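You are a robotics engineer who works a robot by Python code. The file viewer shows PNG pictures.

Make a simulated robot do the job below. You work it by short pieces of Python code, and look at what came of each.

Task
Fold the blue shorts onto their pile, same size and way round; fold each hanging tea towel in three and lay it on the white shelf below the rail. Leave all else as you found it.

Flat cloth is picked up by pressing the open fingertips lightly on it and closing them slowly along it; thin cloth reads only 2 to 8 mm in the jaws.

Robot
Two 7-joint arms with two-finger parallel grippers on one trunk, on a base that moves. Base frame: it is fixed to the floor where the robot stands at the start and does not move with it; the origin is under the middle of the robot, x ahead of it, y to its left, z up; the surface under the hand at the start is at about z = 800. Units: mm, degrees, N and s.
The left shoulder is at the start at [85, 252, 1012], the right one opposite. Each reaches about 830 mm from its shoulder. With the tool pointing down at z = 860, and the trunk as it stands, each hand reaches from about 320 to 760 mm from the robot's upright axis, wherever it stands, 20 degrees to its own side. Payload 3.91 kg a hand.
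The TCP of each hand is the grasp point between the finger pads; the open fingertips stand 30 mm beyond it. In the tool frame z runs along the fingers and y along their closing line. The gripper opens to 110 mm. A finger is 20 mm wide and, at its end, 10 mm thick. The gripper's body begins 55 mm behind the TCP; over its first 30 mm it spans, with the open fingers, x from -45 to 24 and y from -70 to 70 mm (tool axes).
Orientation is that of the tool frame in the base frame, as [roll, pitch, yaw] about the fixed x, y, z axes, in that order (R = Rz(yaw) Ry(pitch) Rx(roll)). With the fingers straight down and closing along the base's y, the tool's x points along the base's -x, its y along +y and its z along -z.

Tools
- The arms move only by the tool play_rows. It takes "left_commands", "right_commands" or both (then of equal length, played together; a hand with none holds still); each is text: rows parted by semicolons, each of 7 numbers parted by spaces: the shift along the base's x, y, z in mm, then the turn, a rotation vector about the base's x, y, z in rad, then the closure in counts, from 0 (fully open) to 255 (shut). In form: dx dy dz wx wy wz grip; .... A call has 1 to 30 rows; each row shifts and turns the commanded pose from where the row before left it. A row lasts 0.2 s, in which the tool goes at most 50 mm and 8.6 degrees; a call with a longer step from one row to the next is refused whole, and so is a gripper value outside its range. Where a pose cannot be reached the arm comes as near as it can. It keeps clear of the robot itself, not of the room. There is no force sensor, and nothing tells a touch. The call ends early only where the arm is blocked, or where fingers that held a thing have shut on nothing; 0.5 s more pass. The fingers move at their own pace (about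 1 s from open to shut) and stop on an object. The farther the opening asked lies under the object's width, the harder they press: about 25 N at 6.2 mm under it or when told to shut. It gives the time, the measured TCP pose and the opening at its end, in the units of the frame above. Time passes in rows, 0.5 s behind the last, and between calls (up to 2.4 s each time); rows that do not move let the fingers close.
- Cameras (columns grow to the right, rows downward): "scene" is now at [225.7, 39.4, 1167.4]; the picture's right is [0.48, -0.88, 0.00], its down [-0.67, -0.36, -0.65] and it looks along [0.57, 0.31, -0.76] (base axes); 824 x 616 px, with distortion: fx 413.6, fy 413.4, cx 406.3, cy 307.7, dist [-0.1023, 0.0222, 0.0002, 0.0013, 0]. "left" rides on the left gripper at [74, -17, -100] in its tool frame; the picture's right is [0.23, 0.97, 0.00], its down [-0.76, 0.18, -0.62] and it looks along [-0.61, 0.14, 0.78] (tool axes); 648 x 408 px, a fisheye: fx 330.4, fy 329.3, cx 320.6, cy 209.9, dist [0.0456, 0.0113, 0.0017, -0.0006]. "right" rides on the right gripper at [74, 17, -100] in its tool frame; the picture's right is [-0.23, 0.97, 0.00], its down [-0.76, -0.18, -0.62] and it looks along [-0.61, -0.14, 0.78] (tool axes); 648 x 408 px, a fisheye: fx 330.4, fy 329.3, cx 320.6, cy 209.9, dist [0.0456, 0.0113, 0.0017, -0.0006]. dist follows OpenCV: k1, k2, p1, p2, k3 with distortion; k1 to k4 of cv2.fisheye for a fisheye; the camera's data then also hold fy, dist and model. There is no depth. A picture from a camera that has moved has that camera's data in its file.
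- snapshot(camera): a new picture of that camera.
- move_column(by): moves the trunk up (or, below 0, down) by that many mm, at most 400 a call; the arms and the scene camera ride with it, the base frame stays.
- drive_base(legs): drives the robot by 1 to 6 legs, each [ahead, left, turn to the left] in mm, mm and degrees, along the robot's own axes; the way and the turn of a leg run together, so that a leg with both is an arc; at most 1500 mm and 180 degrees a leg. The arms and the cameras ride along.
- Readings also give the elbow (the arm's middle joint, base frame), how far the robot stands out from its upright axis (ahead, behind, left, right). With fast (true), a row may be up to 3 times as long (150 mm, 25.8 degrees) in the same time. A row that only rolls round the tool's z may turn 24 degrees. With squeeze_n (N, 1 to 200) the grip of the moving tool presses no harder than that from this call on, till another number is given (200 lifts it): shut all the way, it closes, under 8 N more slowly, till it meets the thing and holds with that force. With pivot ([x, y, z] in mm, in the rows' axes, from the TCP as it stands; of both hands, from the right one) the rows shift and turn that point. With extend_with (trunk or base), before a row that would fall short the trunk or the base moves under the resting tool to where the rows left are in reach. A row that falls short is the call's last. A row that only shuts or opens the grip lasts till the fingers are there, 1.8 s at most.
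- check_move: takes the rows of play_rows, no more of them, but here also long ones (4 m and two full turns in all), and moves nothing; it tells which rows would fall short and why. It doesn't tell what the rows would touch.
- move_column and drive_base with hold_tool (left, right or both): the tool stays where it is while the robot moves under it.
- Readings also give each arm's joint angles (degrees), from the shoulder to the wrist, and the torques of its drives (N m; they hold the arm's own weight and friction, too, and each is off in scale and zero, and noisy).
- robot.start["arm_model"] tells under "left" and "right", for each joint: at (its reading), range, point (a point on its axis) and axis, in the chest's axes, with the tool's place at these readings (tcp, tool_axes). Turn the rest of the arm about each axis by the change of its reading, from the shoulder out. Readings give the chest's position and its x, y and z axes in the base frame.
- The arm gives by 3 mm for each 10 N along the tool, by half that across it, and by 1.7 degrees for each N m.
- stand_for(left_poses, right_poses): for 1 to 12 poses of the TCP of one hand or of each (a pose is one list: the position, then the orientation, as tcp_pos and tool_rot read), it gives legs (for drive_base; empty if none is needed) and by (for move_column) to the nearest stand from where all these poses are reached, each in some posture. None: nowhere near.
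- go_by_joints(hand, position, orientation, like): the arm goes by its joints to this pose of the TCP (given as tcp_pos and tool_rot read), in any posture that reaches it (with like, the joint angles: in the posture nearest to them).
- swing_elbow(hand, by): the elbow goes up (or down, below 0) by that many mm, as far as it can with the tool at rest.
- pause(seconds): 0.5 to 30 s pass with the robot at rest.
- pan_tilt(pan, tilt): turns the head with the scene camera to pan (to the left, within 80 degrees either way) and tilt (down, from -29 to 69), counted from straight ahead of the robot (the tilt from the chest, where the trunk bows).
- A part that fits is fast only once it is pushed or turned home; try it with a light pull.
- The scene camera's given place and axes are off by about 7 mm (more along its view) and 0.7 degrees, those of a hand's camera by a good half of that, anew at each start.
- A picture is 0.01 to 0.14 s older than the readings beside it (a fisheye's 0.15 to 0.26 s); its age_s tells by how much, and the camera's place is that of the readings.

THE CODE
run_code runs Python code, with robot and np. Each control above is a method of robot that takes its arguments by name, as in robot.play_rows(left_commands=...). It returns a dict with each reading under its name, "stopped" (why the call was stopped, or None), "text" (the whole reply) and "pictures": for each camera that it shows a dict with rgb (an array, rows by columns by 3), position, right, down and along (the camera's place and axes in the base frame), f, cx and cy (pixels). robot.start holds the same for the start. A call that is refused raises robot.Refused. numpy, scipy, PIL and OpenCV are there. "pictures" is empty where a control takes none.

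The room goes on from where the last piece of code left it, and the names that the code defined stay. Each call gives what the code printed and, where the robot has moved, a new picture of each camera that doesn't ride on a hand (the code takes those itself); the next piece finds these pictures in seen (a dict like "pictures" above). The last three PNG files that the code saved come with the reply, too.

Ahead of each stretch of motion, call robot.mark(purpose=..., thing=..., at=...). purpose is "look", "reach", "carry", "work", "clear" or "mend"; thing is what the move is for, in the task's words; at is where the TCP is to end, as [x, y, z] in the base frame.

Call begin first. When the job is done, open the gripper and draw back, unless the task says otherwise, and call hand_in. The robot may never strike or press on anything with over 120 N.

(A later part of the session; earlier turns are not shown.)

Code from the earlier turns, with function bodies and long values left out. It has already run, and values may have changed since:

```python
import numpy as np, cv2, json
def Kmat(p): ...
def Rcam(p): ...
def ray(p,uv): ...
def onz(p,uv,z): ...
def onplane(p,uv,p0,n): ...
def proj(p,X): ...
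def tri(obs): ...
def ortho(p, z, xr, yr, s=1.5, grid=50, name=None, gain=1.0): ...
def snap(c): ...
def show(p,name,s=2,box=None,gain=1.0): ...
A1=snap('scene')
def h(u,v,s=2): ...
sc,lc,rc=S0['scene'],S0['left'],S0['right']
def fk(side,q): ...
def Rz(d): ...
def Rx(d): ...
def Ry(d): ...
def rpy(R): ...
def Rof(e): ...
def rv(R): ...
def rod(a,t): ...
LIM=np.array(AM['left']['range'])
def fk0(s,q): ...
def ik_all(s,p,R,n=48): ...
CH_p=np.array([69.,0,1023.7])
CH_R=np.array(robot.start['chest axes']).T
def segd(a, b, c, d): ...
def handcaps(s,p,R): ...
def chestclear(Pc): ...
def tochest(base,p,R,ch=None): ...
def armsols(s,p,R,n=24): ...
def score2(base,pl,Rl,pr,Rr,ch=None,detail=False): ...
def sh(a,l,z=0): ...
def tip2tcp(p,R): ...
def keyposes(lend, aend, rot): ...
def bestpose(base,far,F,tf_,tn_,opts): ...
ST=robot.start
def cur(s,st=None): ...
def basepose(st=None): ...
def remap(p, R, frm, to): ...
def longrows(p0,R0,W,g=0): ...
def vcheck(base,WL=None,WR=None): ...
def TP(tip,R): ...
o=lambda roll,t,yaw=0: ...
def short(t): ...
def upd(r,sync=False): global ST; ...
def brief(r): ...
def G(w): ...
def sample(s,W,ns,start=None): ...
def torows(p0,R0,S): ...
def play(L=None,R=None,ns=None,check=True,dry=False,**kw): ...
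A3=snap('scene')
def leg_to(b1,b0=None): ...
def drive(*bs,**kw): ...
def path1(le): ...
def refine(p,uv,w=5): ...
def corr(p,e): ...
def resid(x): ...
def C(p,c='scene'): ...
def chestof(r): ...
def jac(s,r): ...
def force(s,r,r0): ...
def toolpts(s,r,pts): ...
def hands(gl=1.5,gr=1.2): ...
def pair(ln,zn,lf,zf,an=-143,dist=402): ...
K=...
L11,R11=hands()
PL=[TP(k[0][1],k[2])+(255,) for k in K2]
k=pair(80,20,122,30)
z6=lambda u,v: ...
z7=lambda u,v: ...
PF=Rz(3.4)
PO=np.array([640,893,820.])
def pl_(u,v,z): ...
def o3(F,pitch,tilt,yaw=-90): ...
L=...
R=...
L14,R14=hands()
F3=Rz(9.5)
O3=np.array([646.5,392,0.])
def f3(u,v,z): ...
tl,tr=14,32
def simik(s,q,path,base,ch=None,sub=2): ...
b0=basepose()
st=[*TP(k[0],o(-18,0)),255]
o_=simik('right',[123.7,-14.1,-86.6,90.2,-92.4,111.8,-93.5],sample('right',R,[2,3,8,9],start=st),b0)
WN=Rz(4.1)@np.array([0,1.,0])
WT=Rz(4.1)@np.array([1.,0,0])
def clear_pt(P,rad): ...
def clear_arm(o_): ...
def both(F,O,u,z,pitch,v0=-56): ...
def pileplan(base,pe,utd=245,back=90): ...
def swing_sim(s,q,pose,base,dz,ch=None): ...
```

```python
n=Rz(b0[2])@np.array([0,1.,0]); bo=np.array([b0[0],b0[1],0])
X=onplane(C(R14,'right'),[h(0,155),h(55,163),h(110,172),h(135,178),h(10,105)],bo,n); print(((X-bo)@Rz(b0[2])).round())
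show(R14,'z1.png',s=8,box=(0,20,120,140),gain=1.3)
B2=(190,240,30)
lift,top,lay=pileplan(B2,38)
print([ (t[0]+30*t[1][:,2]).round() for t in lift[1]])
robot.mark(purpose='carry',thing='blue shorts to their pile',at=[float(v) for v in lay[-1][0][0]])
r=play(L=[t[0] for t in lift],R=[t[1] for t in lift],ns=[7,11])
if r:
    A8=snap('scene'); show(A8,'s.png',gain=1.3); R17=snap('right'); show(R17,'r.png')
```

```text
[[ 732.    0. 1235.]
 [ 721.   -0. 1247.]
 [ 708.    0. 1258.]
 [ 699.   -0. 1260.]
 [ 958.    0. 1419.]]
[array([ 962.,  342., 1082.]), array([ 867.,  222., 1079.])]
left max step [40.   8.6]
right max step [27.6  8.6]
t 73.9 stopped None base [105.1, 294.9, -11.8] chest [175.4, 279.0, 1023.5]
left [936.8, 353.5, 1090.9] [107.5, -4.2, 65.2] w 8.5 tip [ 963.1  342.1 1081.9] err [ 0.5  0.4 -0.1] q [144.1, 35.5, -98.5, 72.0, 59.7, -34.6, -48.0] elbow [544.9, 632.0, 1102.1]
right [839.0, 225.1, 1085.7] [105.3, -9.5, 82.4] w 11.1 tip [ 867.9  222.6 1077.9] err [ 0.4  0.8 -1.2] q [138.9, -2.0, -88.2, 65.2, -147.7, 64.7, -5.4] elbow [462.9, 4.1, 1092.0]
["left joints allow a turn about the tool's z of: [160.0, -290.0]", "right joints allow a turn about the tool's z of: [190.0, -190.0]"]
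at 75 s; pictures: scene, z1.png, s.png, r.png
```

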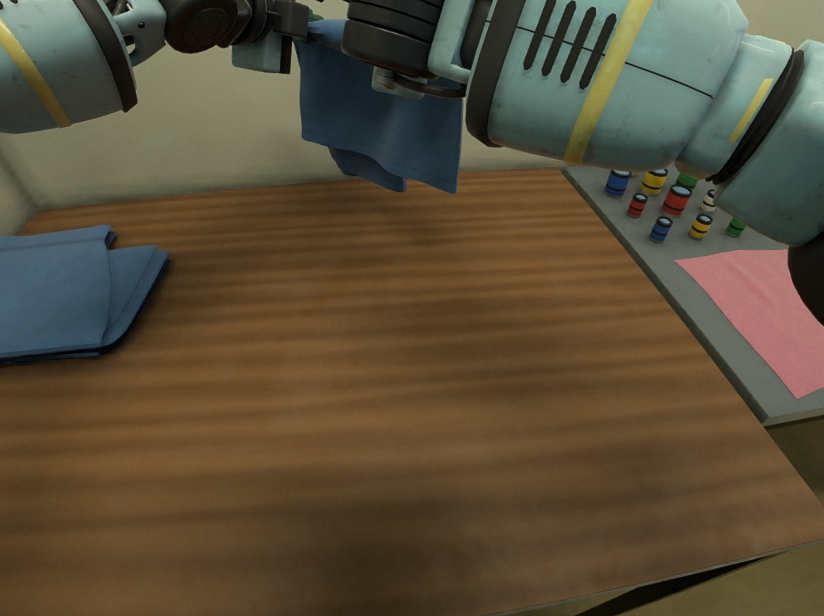

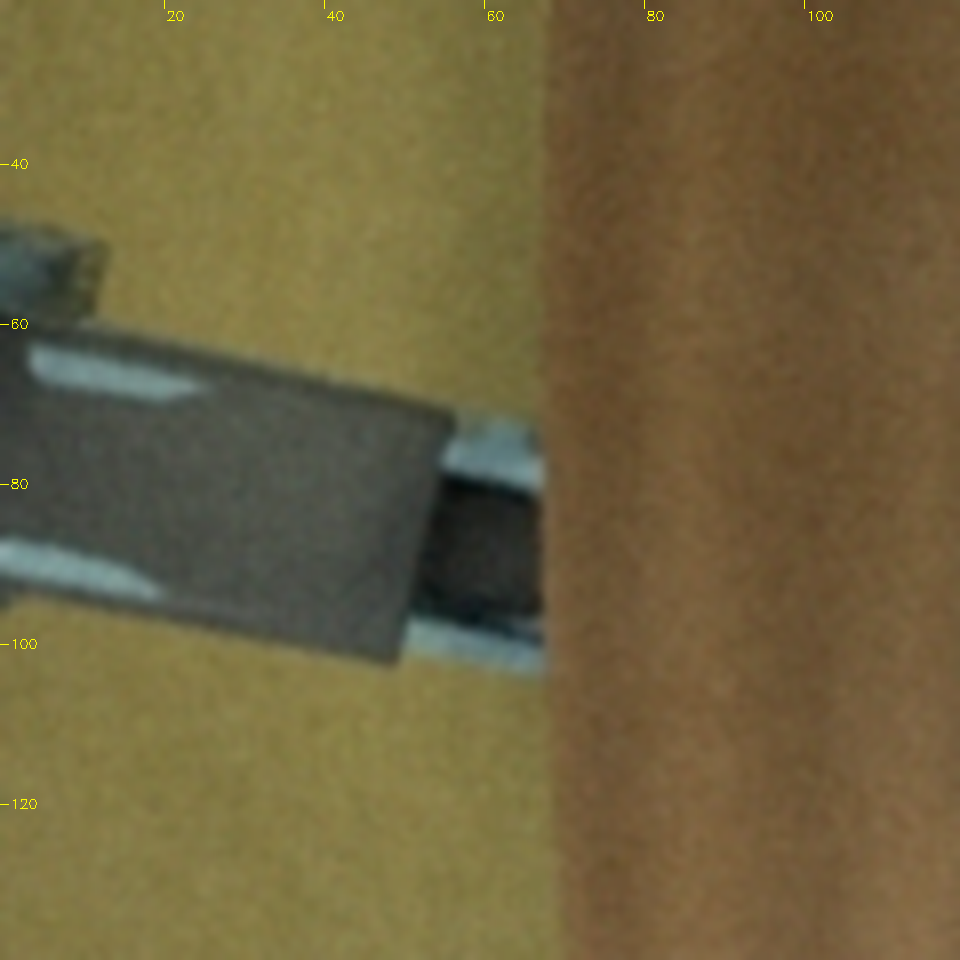

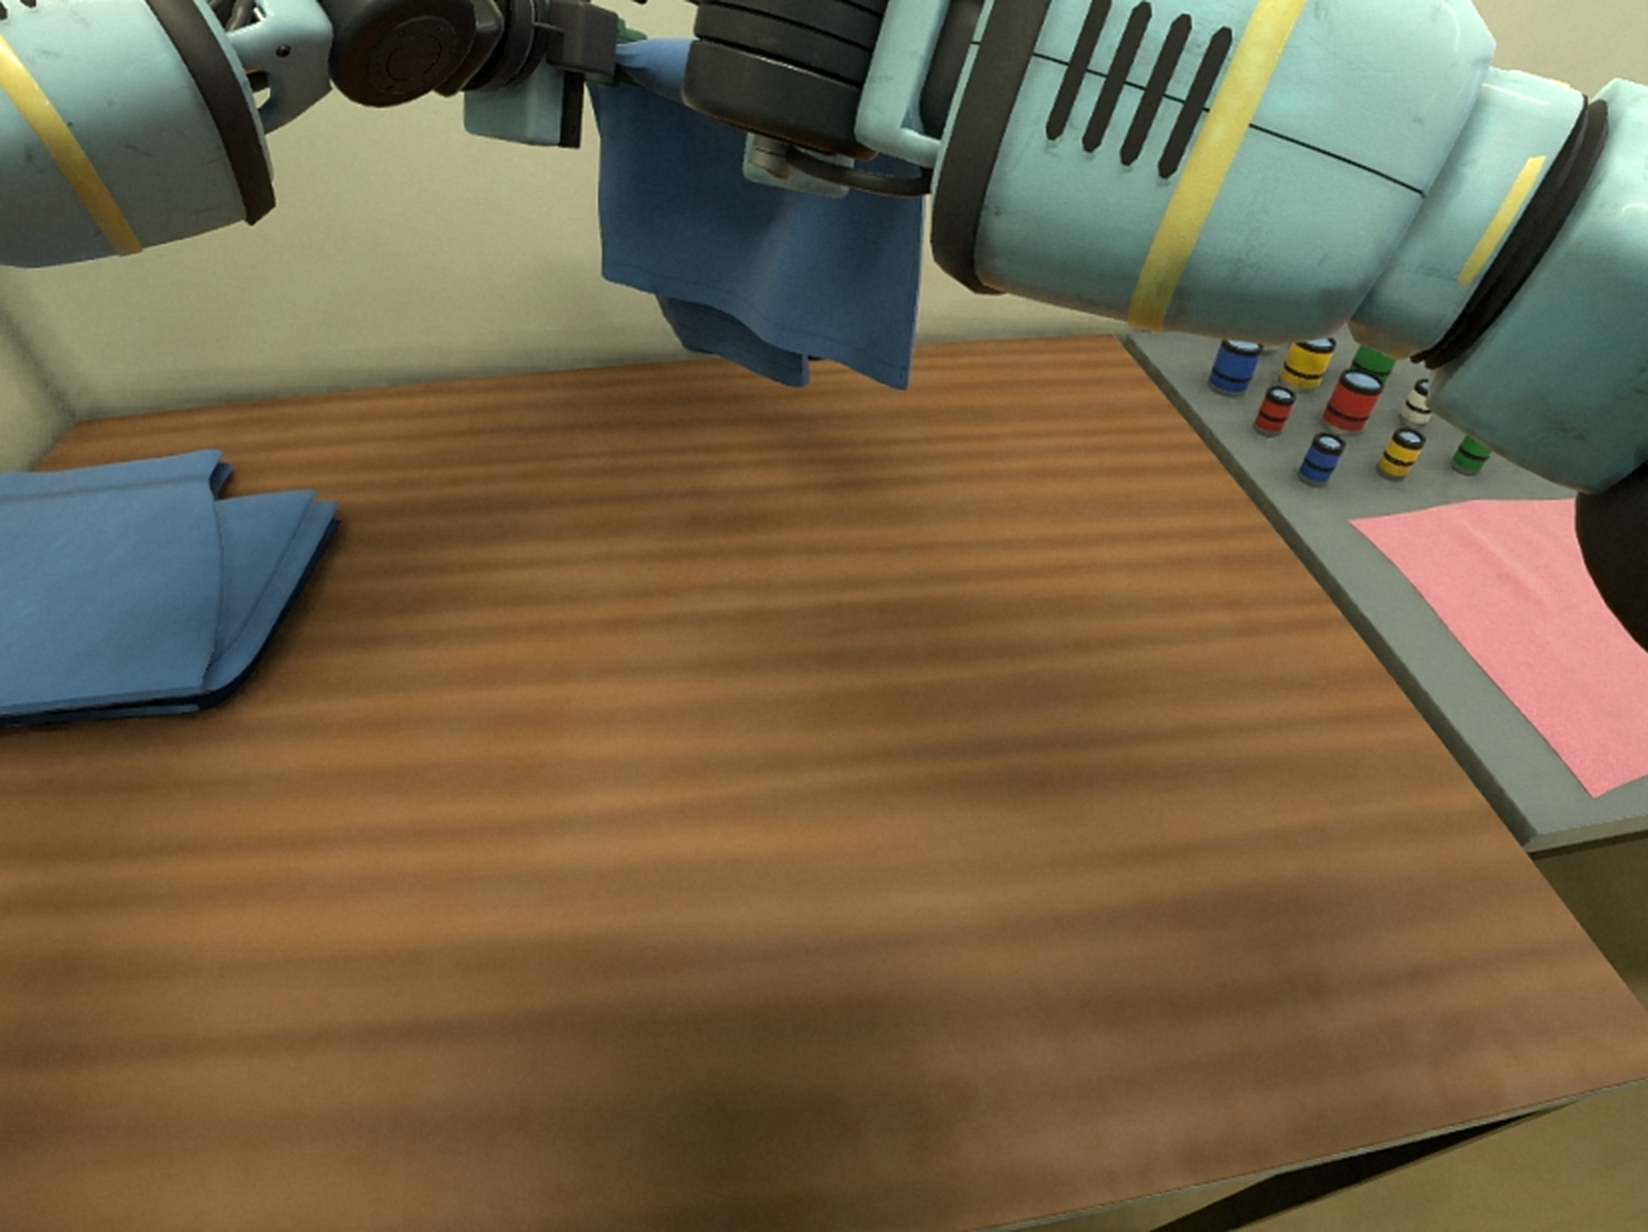

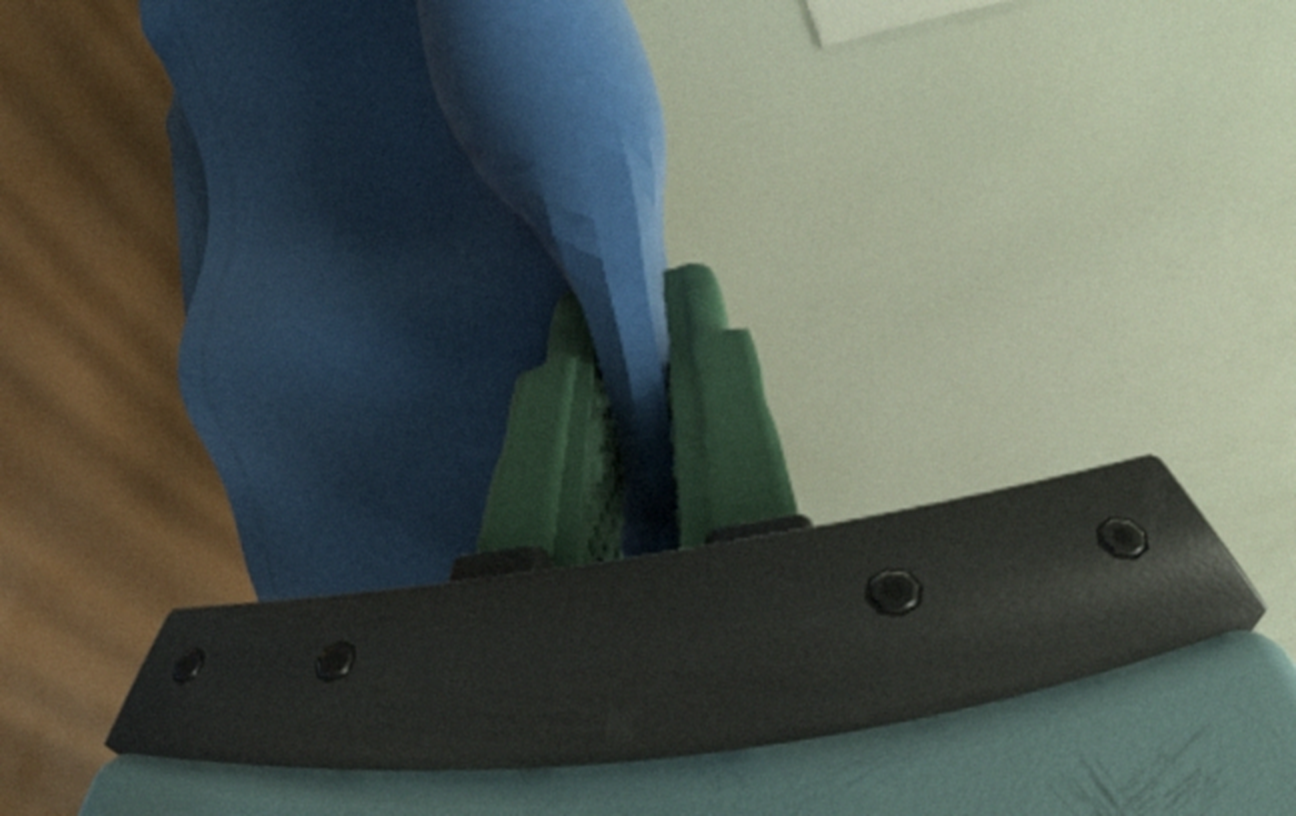

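```python
r=upd(robot.swing_elbow(hand='left',by=-105)); brief(r)
r=drive(B2)
r=upd(robot.pan_tilt(pan=14,tilt=33))
A9=snap('scene'); show(A9,'s.png',gain=1.3); L18,R18=hands(1.3,1.2)
```

```text
t 77.0 stopped None base [105.1, 294.9, -11.8] chest [175.4, 279.0, 1023.4]
left [936.6, 353.7, 1090.8] [107.5, -4.2, 65.1] w 8.5 tip [ 962.8  342.3 1081.8] err [ 0.3  0.6 -0.2] q [120.1, 30.6, -54.4, 72.0, 44.8, -52.4, -68.0] elbow [566.1, 607.1, 1003.2]
right [838.9, 225.4, 1085.5] [105.3, -9.5, 82.5] w 11.1 tip [ 867.8  222.9 1077.7] err [ 0.3  1.1 -1.4] q [139.0, -2.0, -88.3, 65.3, -147.5, 64.7, -5.5] elbow [462.9, 4.1, 1092.0]
[[76.8, -69.2, 41.8]] took 2.700000000000003
t 79.7 stopped None base [196.1, 239.5, 30.7] chest [252.1, 273.2, 1023.4]
left [765.5, 839.5, 1090.5] [107.4, -4.3, 107.2] w 8.5 tip [ 792.6  848.6 1081.6] err [0. 0. 0.] q [120.1, 30.7, -54.5, 72.1, 44.8, -52.3, -68.0] elbow [321.1, 778.0, 1003.0]
right [779.2, 678.9, 1085.9] [105.3, -9.5, 124.7] w 11.1 tip [ 802.2  696.4 1078.1] err [0. 0. 0.] q [139.0, -1.9, -88.3, 65.4, -147.5, 64.7, -5.4] elbow [650.0, 262.0, 1093.0]
[830.0, 320.0, 480.0, 310.0]
at 82 s; pictures: scene, s.png, l.png, r.png
```

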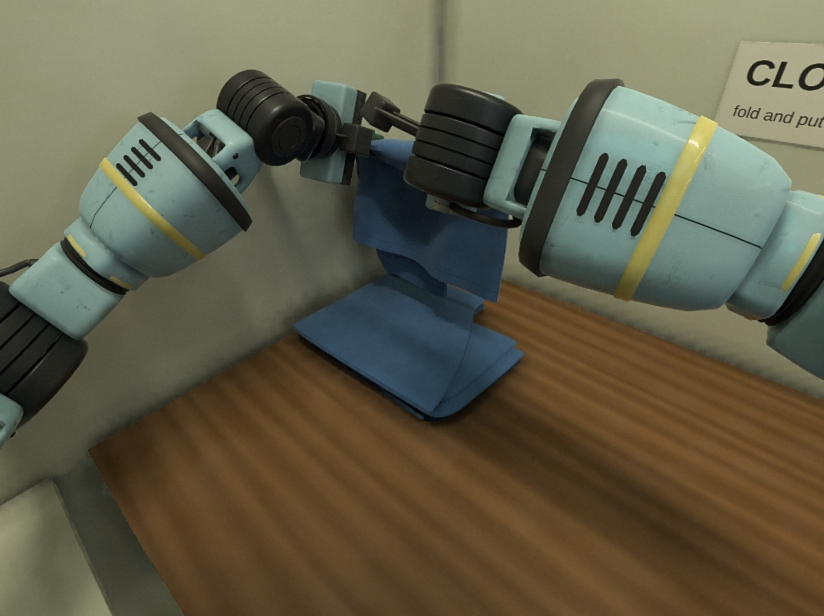

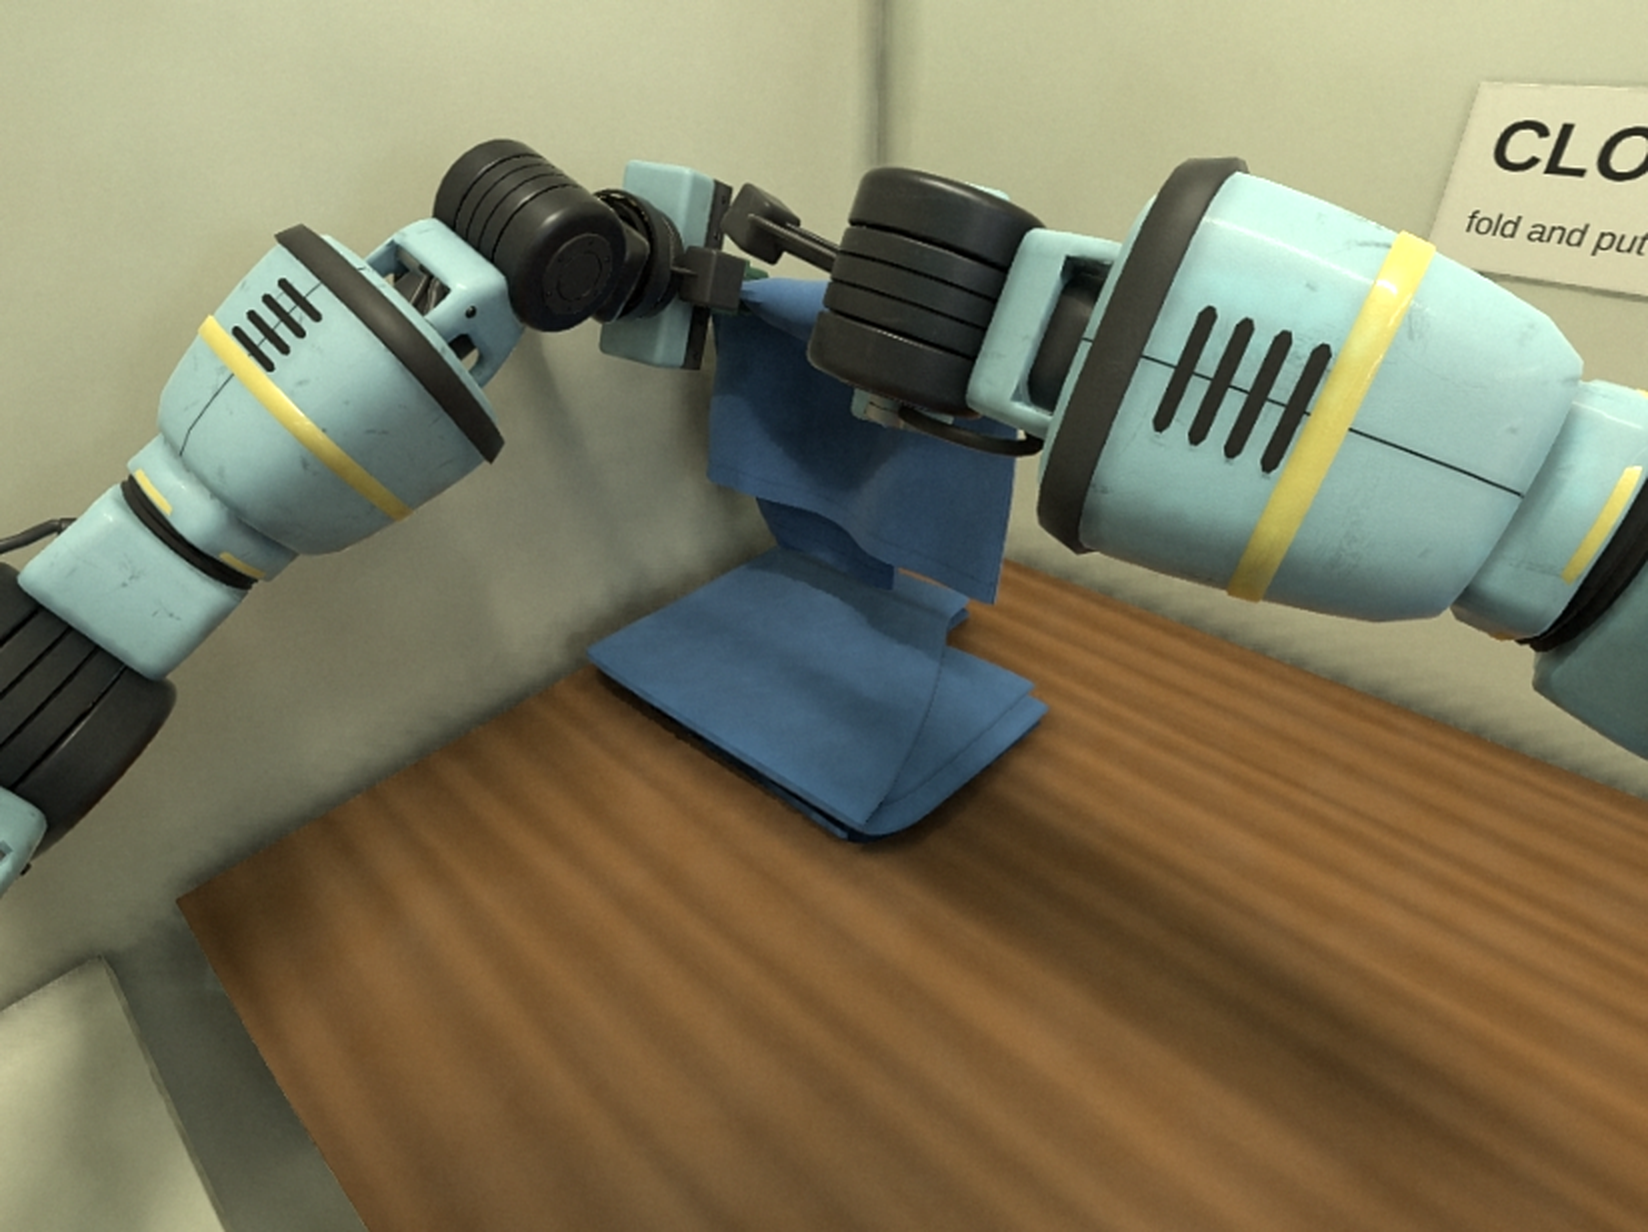

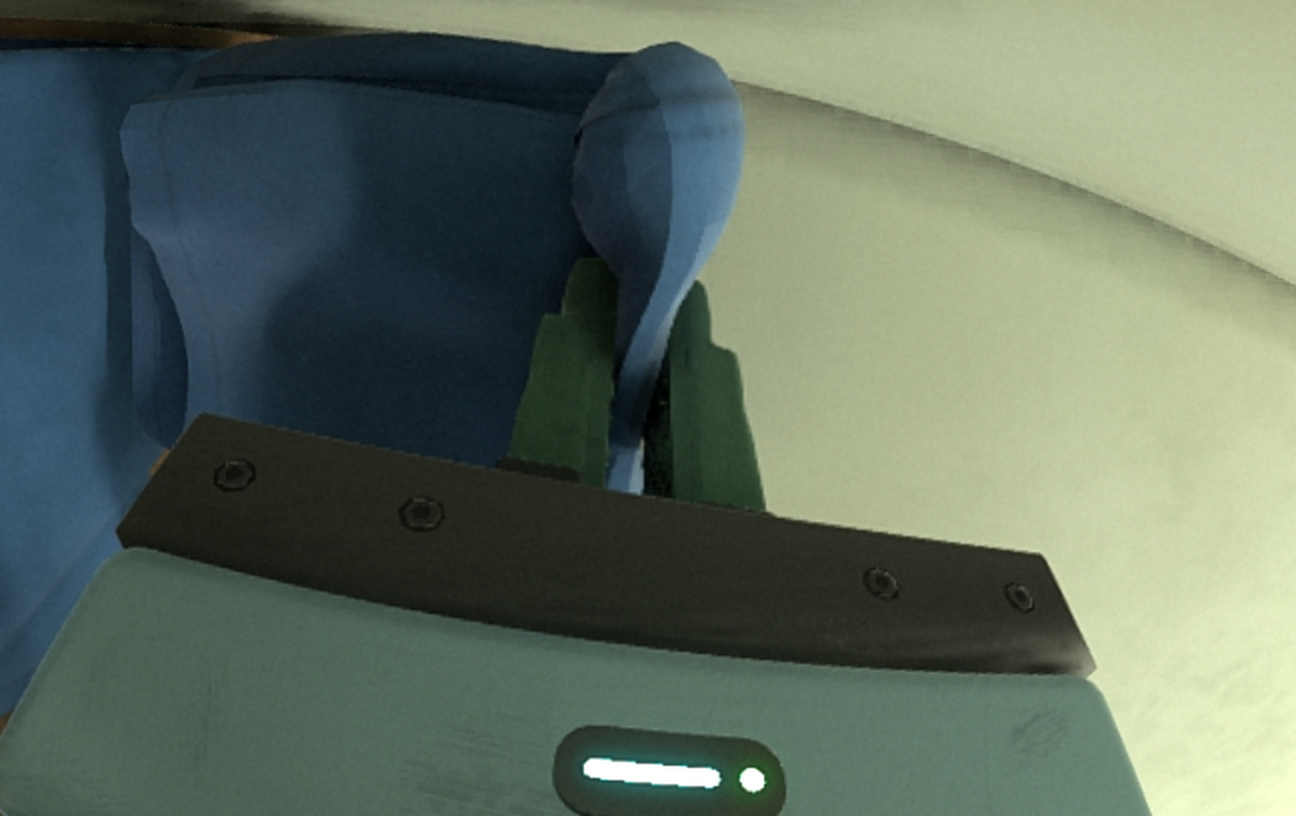

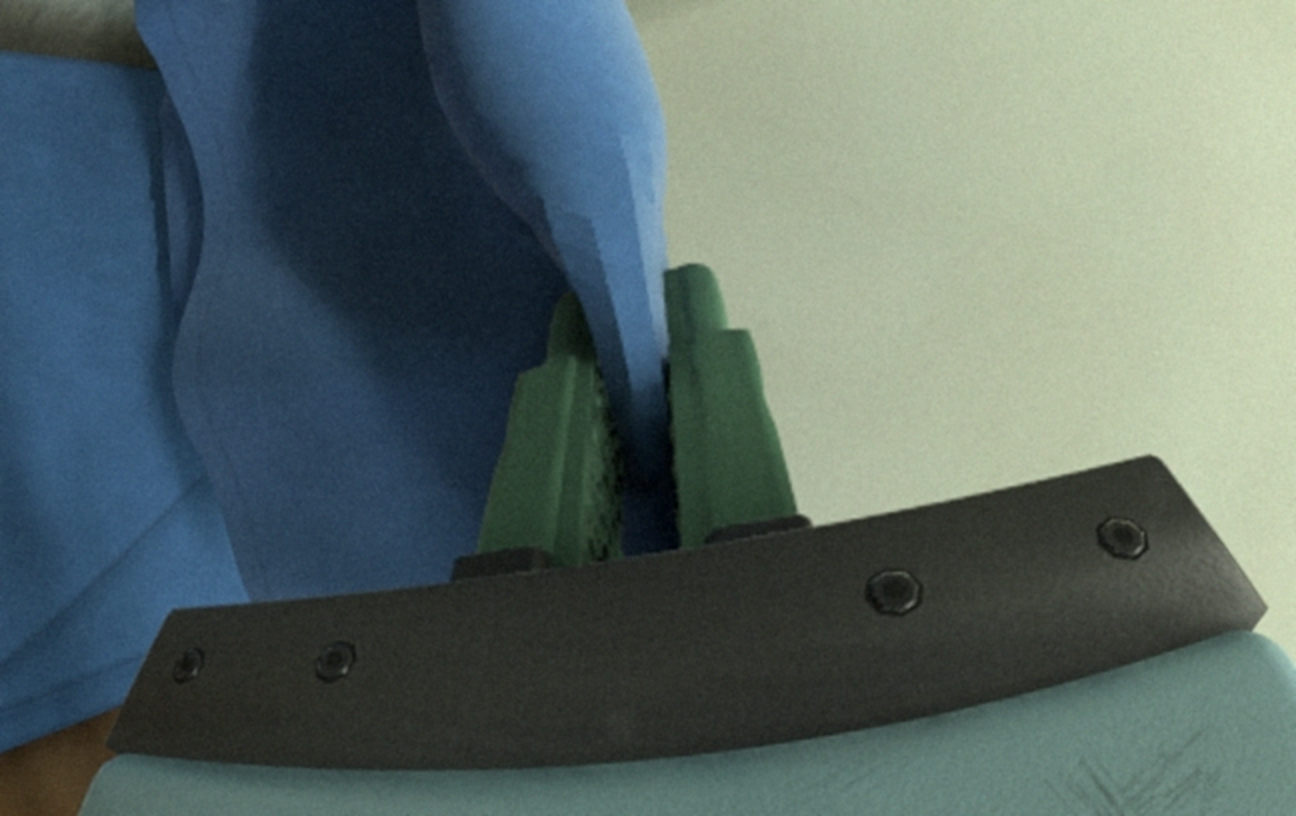

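```python
toP=lambda X:((np.array(X)-PO)@PF).round()
c9=C(A9)
print('pile',toP(onz(c9,[h(587,653),h(868,822),h(968,604),h(1033,683),h(1048,707)],820)))
for nm,obs in [('NL',[(C(A3),z6(282,400)),(c9,h(587,653)),(C(R11,'right'),h(1174,143))]),('NR',[(C(A3),z6(778,640)),(c9,h(868,822)),(C(R11,'right'),h(1068,192))]),
   ('hemLeft',[(c9,h(708,478)),(C(L18,'left'),h(130,103))]),('tabNL',[(c9,h(177,902)),(C(A3),[181,329]),(C(A1),h(835,817))]),('shelfBR',[(c9,h(103,957)),(C(A1),h(785,830))])]:
    X,e=tri(obs); print(nm,X.round(),toP(X),e)
for u in (160,180,200):
    print(u,toP(onplane(c9,[h(778,550),h(893,588),h(708,478),h(995,603)],pl_(u,0,0),PF[:,0])).tolist())
print('table/wall line in left cam',toP(onz(C(L18,'left'),[h(10,22),h(150,27),h(10,48),h(150,50)],800)).tolist(), toP(onz(C(L18,'left'),[h(10,48),h(150,50)],820)).tolist())
print(toP(cur('left')[0]+30*cur('left')[1][:,2]),toP(cur('right')[0]+30*cur('right')[1][:,2]))
```

```text
pile [[  -8.  -16.    0.]
 [   4. -290.    0.]
 [ 253. -199.    0.]
 [ 194. -296.    0.]
 [ 176. -318.    0.]]
NL [637. 884. 816.] [-4. -9. -4.] [2.4, 1.7, 1.4]
NR [655. 601. 824.] [  -2. -292.    4.] [0.9, 3.0, 2.6]
hemLeft [769. 881. 926.] [128. -20. 106.] [1.9, 1.9]
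tabNL [323. 861. 796.] [-319.  -13.  -24.] [0.9, 1.3, 1.5]
shelfBR [271. 876. 774.] [-369.    5.  -46.] [1.1, 1.1]
160 [[160.0, -64.0, 41.0], [160.0, -186.0, 53.0], [160.0, 21.0, 82.0], [160.0, -272.0, 77.0]]
180 [[180.0, -44.0, 25.0], [180.0, -171.0, 38.0], [180.0, 45.0, 68.0], [180.0, -262.0, 63.0]]
200 [[200.0, -24.0, 9.0], [200.0, -157.0, 23.0], [200.0, 69.0, 54.0], [200.0, -252.0, 49.0]]
table/wall line in left cam [[149.0, 8.0, -20.0], [222.0, 12.0, -20.0], [150.0, -2.0, -20.0], [224.0, 1.0, -20.0]] [[141.0, -3.0, 0.0], [210.0, -0.0, 0.0]]
[150. -53. 262.] [ 150. -206.  258.]
at 82 s; pictures: none, as the robot has not moved
```

```python
b0=basepose(); v0=-67
for utd in (280,272,264):
    lay=[both(PF,PO,utd-40,255,76,v0),both(PF,PO,utd,238,80,v0),both(PF,PO,utd-10,204,78,v0),both(PF,PO,228,168,72,v0),both(PF,PO,165,125,62,v0),both(PF,PO,105,80,50,v0),both(PF,PO,52,32,38,v0)]
    t=vcheck(None,[t[0][:2] for t in lay],[t[1][:2] for t in lay]); print(utd,t[:200])
    sims=[simik(s,ST[s+'_joint angles'],sample(s,[t[i] for t in lay],[4,3,2,2,3,3,4]),b0,sub=0) for i,s in enumerate(['left','right'])]
    print([clear_arm(x) for x in sims],sims[0][-1][1].round())
    if 'every row' in t and min(clear_arm(x)['q4'] for x in sims)>18: break
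robot.mark(purpose='carry',thing='blue shorts onto their pile',at=[float(v) for v in lay[-1][0][0]])
r=play(L=[t[0] for t in lay[:5]],R=[t[1] for t in lay[:5]],ns=[4,4,2,2,4])
if r: A10=snap('scene'); show(A10,'s.png',s=4,box=(230,130,630,450),gain=1.5); L19,R19=hands(1.5,1.4)
```

```text
280 left hand would fall short: row 2 (row 2: the arm is stretched; short by 6.0 mm and 1.0 degrees; another posture of the arm reaches the last pose; with extend_with the robot looks for a place from whi
[{'wall': 66, 'rail': 192, 'tow': 60, 'table': 131, 'lim': -68, 'q4': -66, 'err': 5}, {'wall': 309, 'rail': 396, 'tow': 403, 'table': 108, 'lim': 7, 'q4': 44, 'err': 0}] [ 426.  546. 1180.]
272 every row is in reach
[{'wall': 35, 'rail': 192, 'tow': 59, 'table': 74, 'lim': 23, 'q4': 25, 'err': 0}, {'wall': 309, 'rail': 395, 'tow': 403, 'table': 109, 'lim': 6, 'q4': 47, 'err': 0}] [270. 801. 947.]
t 86.1 stopped None base [196.2, 239.4, 30.8] chest [252.1, 272.9, 1023.7]
left [783.7, 827.0, 958.5] [117.2, -6.5, 105.7] w 8.5 tip [809.  835.7 944.9] err [ 0.2 -0.1 -0.2] q [111.5, 28.5, -58.4, 70.4, 42.1, -51.1, -68.1] elbow [327.8, 767.9, 956.0]
right [797.1, 665.8, 953.9] [114.1, -14.5, 122.4] w 11.1 tip [818.6 683.1 942. ] err [ 0.8 -0.2 -0. ] q [129.1, 2.1, -93.2, 69.4, -149.1, 60.9, 3.8] elbow [672.2, 248.0, 1034.0]
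["left joints allow a turn about the tool's z of: [160.0, -290.0]", "right joints allow a turn about the tool's z of: [180.0, -170.0]"]
at 86 s; pictures: scene, s.png, l.png, r.png
```

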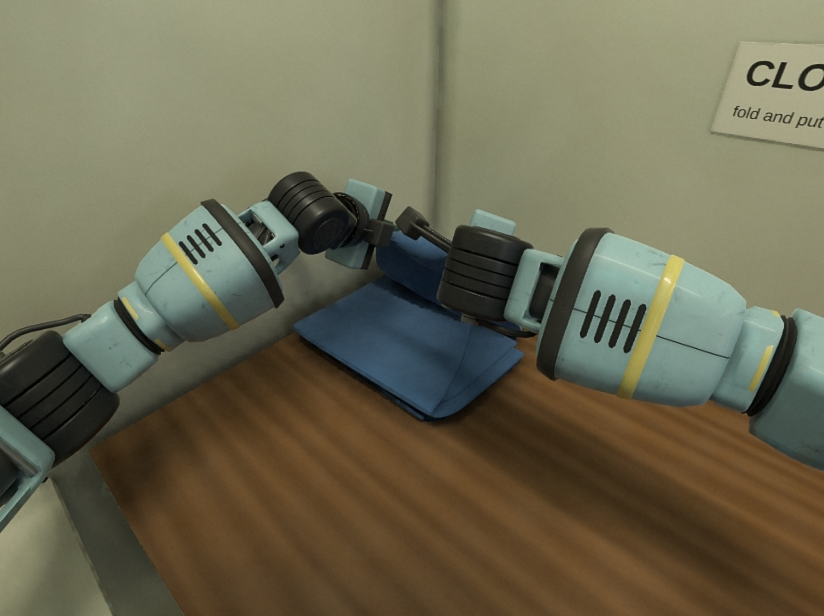

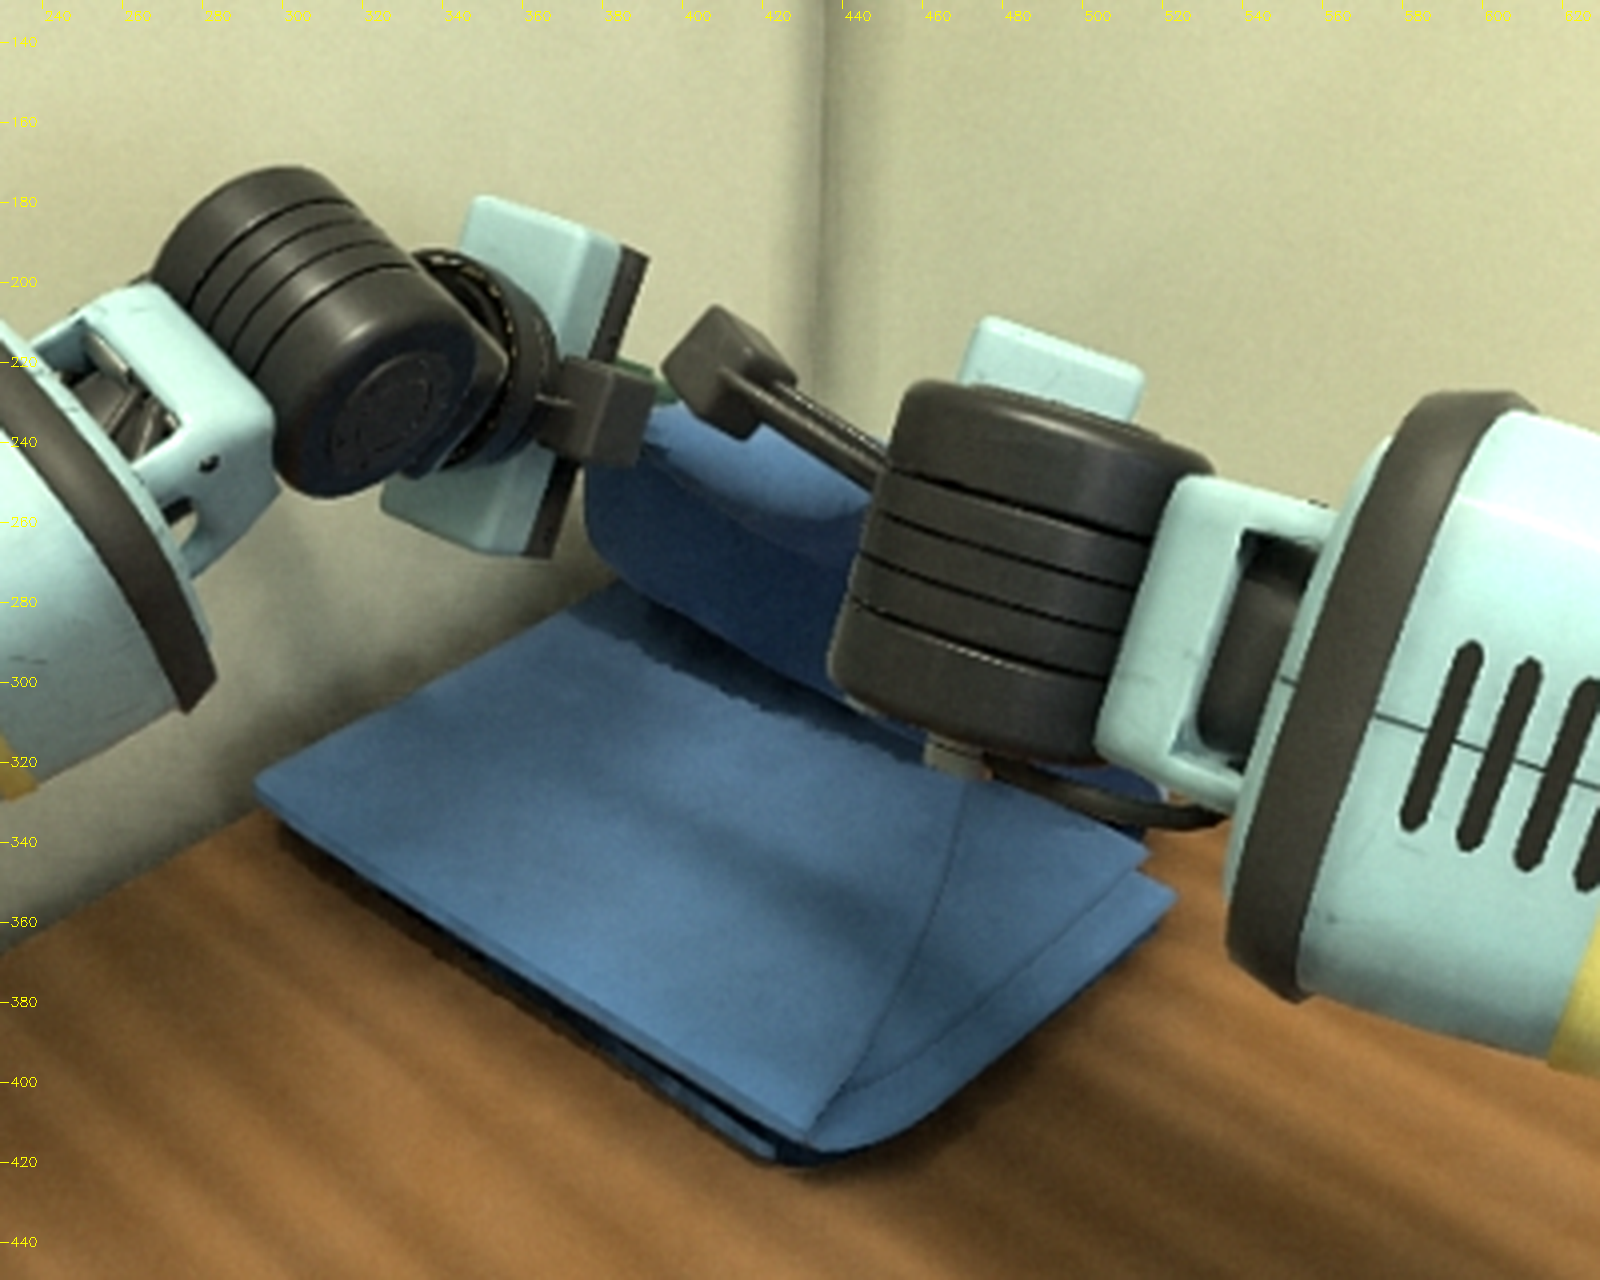

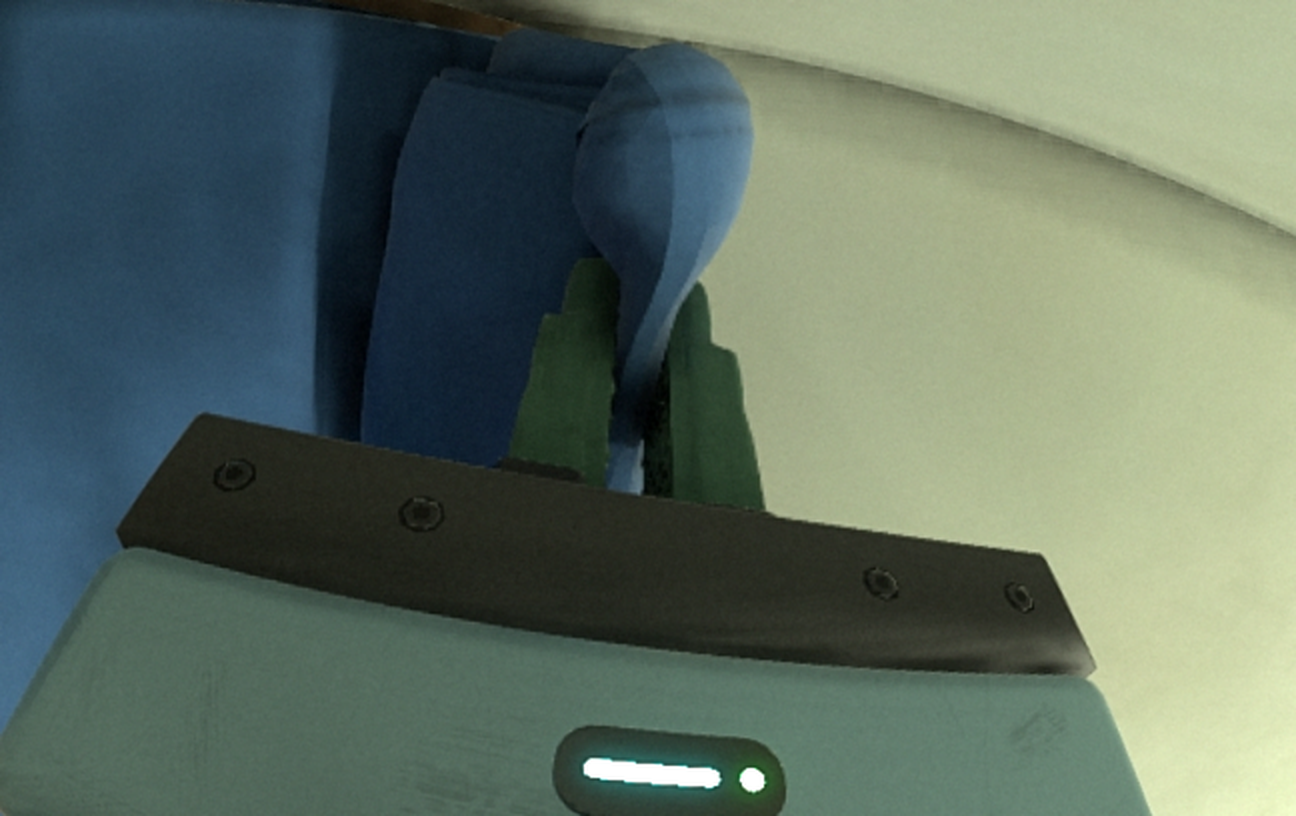

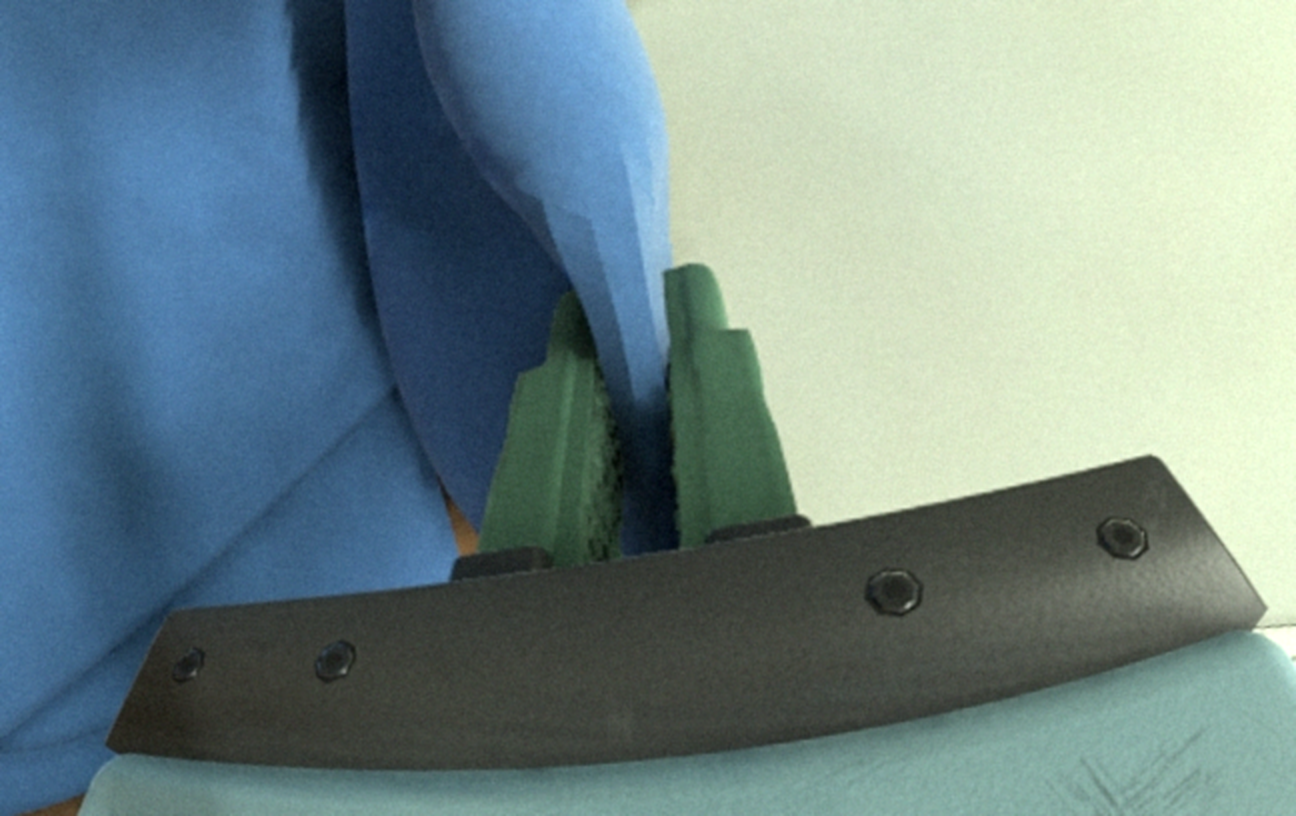

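```python
def bearing(p,uvs):
    d=ray(p,uvs); return np.array(p['position'])[:2],np.degrees(np.arctan2(d[:,1],d[:,0]))
obs=[bearing(C(L19,'left'),[h(900,82),h(1100,140),h(1290,232)]),bearing(C(L18,'left'),[h(900,124),h(1100,196),h(1290,283)]),bearing(C(A3),[[421,30],[420,150]]),bearing(c9,[h(882,30),h(877,150)]),bearing(C(sc),[h(487,20),h(503,80)])]
print(obs)
A=[];b=[]
for p,a in obs:
    t=np.radians(a.mean()); n=np.array([-np.sin(t),np.cos(t)]); A.append(n); b.append(n@p)
cn=np.linalg.lstsq(np.array(A),np.array(b),rcond=None)[0]; print('corner',cn,np.array(A)@cn-b)
print('table left edge dir', np.degrees(np.arctan2(913-861,1015-323)))
print('wall at x=271', cn[1]-(cn[0]-271)*np.tan(np.radians(4.1)))
for pe in (30,38):
    fin=[both(PF,PO,105,80,(62+pe)/2,v0),both(PF,PO,52,32,pe,v0)]
    x=simik('left',ST['left_joint angles'],sample('left',[t[0] for t in fin],[3,4]),b0,sub=0); print(pe,[t[1].round().tolist() for t in x])
```

```text
[(array([669.98841918, 869.02906313]), array([13.31822176, 13.75195379, 12.97655656])), (array([646.42272282, 879.80226578]), array([10.65197859, 10.59207803, 10.63576977])), (array([219.01343594,  68.61777045]), array([47.33229465, 47.2280879 ])), (array([393.59527602, 378.76111093]), array([41.53640982, 41.59554431])), (array([227.56543623,  36.6607091 ]), array([48.36033009, 48.24657512]))]
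corner [1042.78769159  955.72454675] [-1.71889211  1.52740115 -3.38514773  0.95203508  2.63907008]
table left edge dir 4.297386663941696
wall at x=271 900.4021171229314
30 [[323.0, 774.0, 956.0], [312.0, 782.0, 958.0], [304.0, 787.0, 959.0], [299.0, 789.0, 960.0], [296.0, 791.0, 961.0], [295.0, 792.0, 961.0], [294.0, 792.0, 961.0]]
38 [[321.0, 775.0, 954.0], [306.0, 784.0, 952.0], [293.0, 790.0, 950.0], [285.0, 794.0, 949.0], [278.0, 798.0, 948.0], [272.0, 800.0, 947.0], [270.0, 801.0, 946.0]]
at 86 s; pictures: none, as the robot has not moved
```

```python
fin=[both(PF,PO,105,80,48,v0),both(PF,PO,52,30,34,v0)]
r=play(L=[t[0] for t in fin],R=[t[1] for t in fin],ns=[4,5])
A11=snap('scene'); show(A11,'s.png',s=4,box=(200,150,600,470),gain=1.5); L20,R20=hands(1.5,1.4)
```

```text
t 88.4 stopped None base [196.2, 239.4, 30.8] chest [252.3, 272.7, 1022.7]
left [680.7, 820.5, 875.6] [144.9, -11.4, 101.3] w 8.9 tip [696.7 828.6 851.5] err [ 0.6 -0.5  1.5] q [109.8, 37.7, -62.6, 83.5, 53.5, -76.4, -72.4] elbow [281.9, 793.8, 950.9]
right [691.5, 659.4, 868.8] [141.6, -26.1, 112.6] w 11.1 tip [704.7 676.1 847.7] err [-0.2 -0.4  0.7] q [122.1, 1.4, -87.5, 78.3, -132.8, 67.7, 11.3] elbow [669.9, 251.9, 995.0]
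["left joints allow a turn about the tool's z of: [110.0, -300.0]", "right joints allow a turn about the tool's z of: [180.0, -200.0]"]
at 89 s; pictures: scene, s.png, l.png, r.png
```

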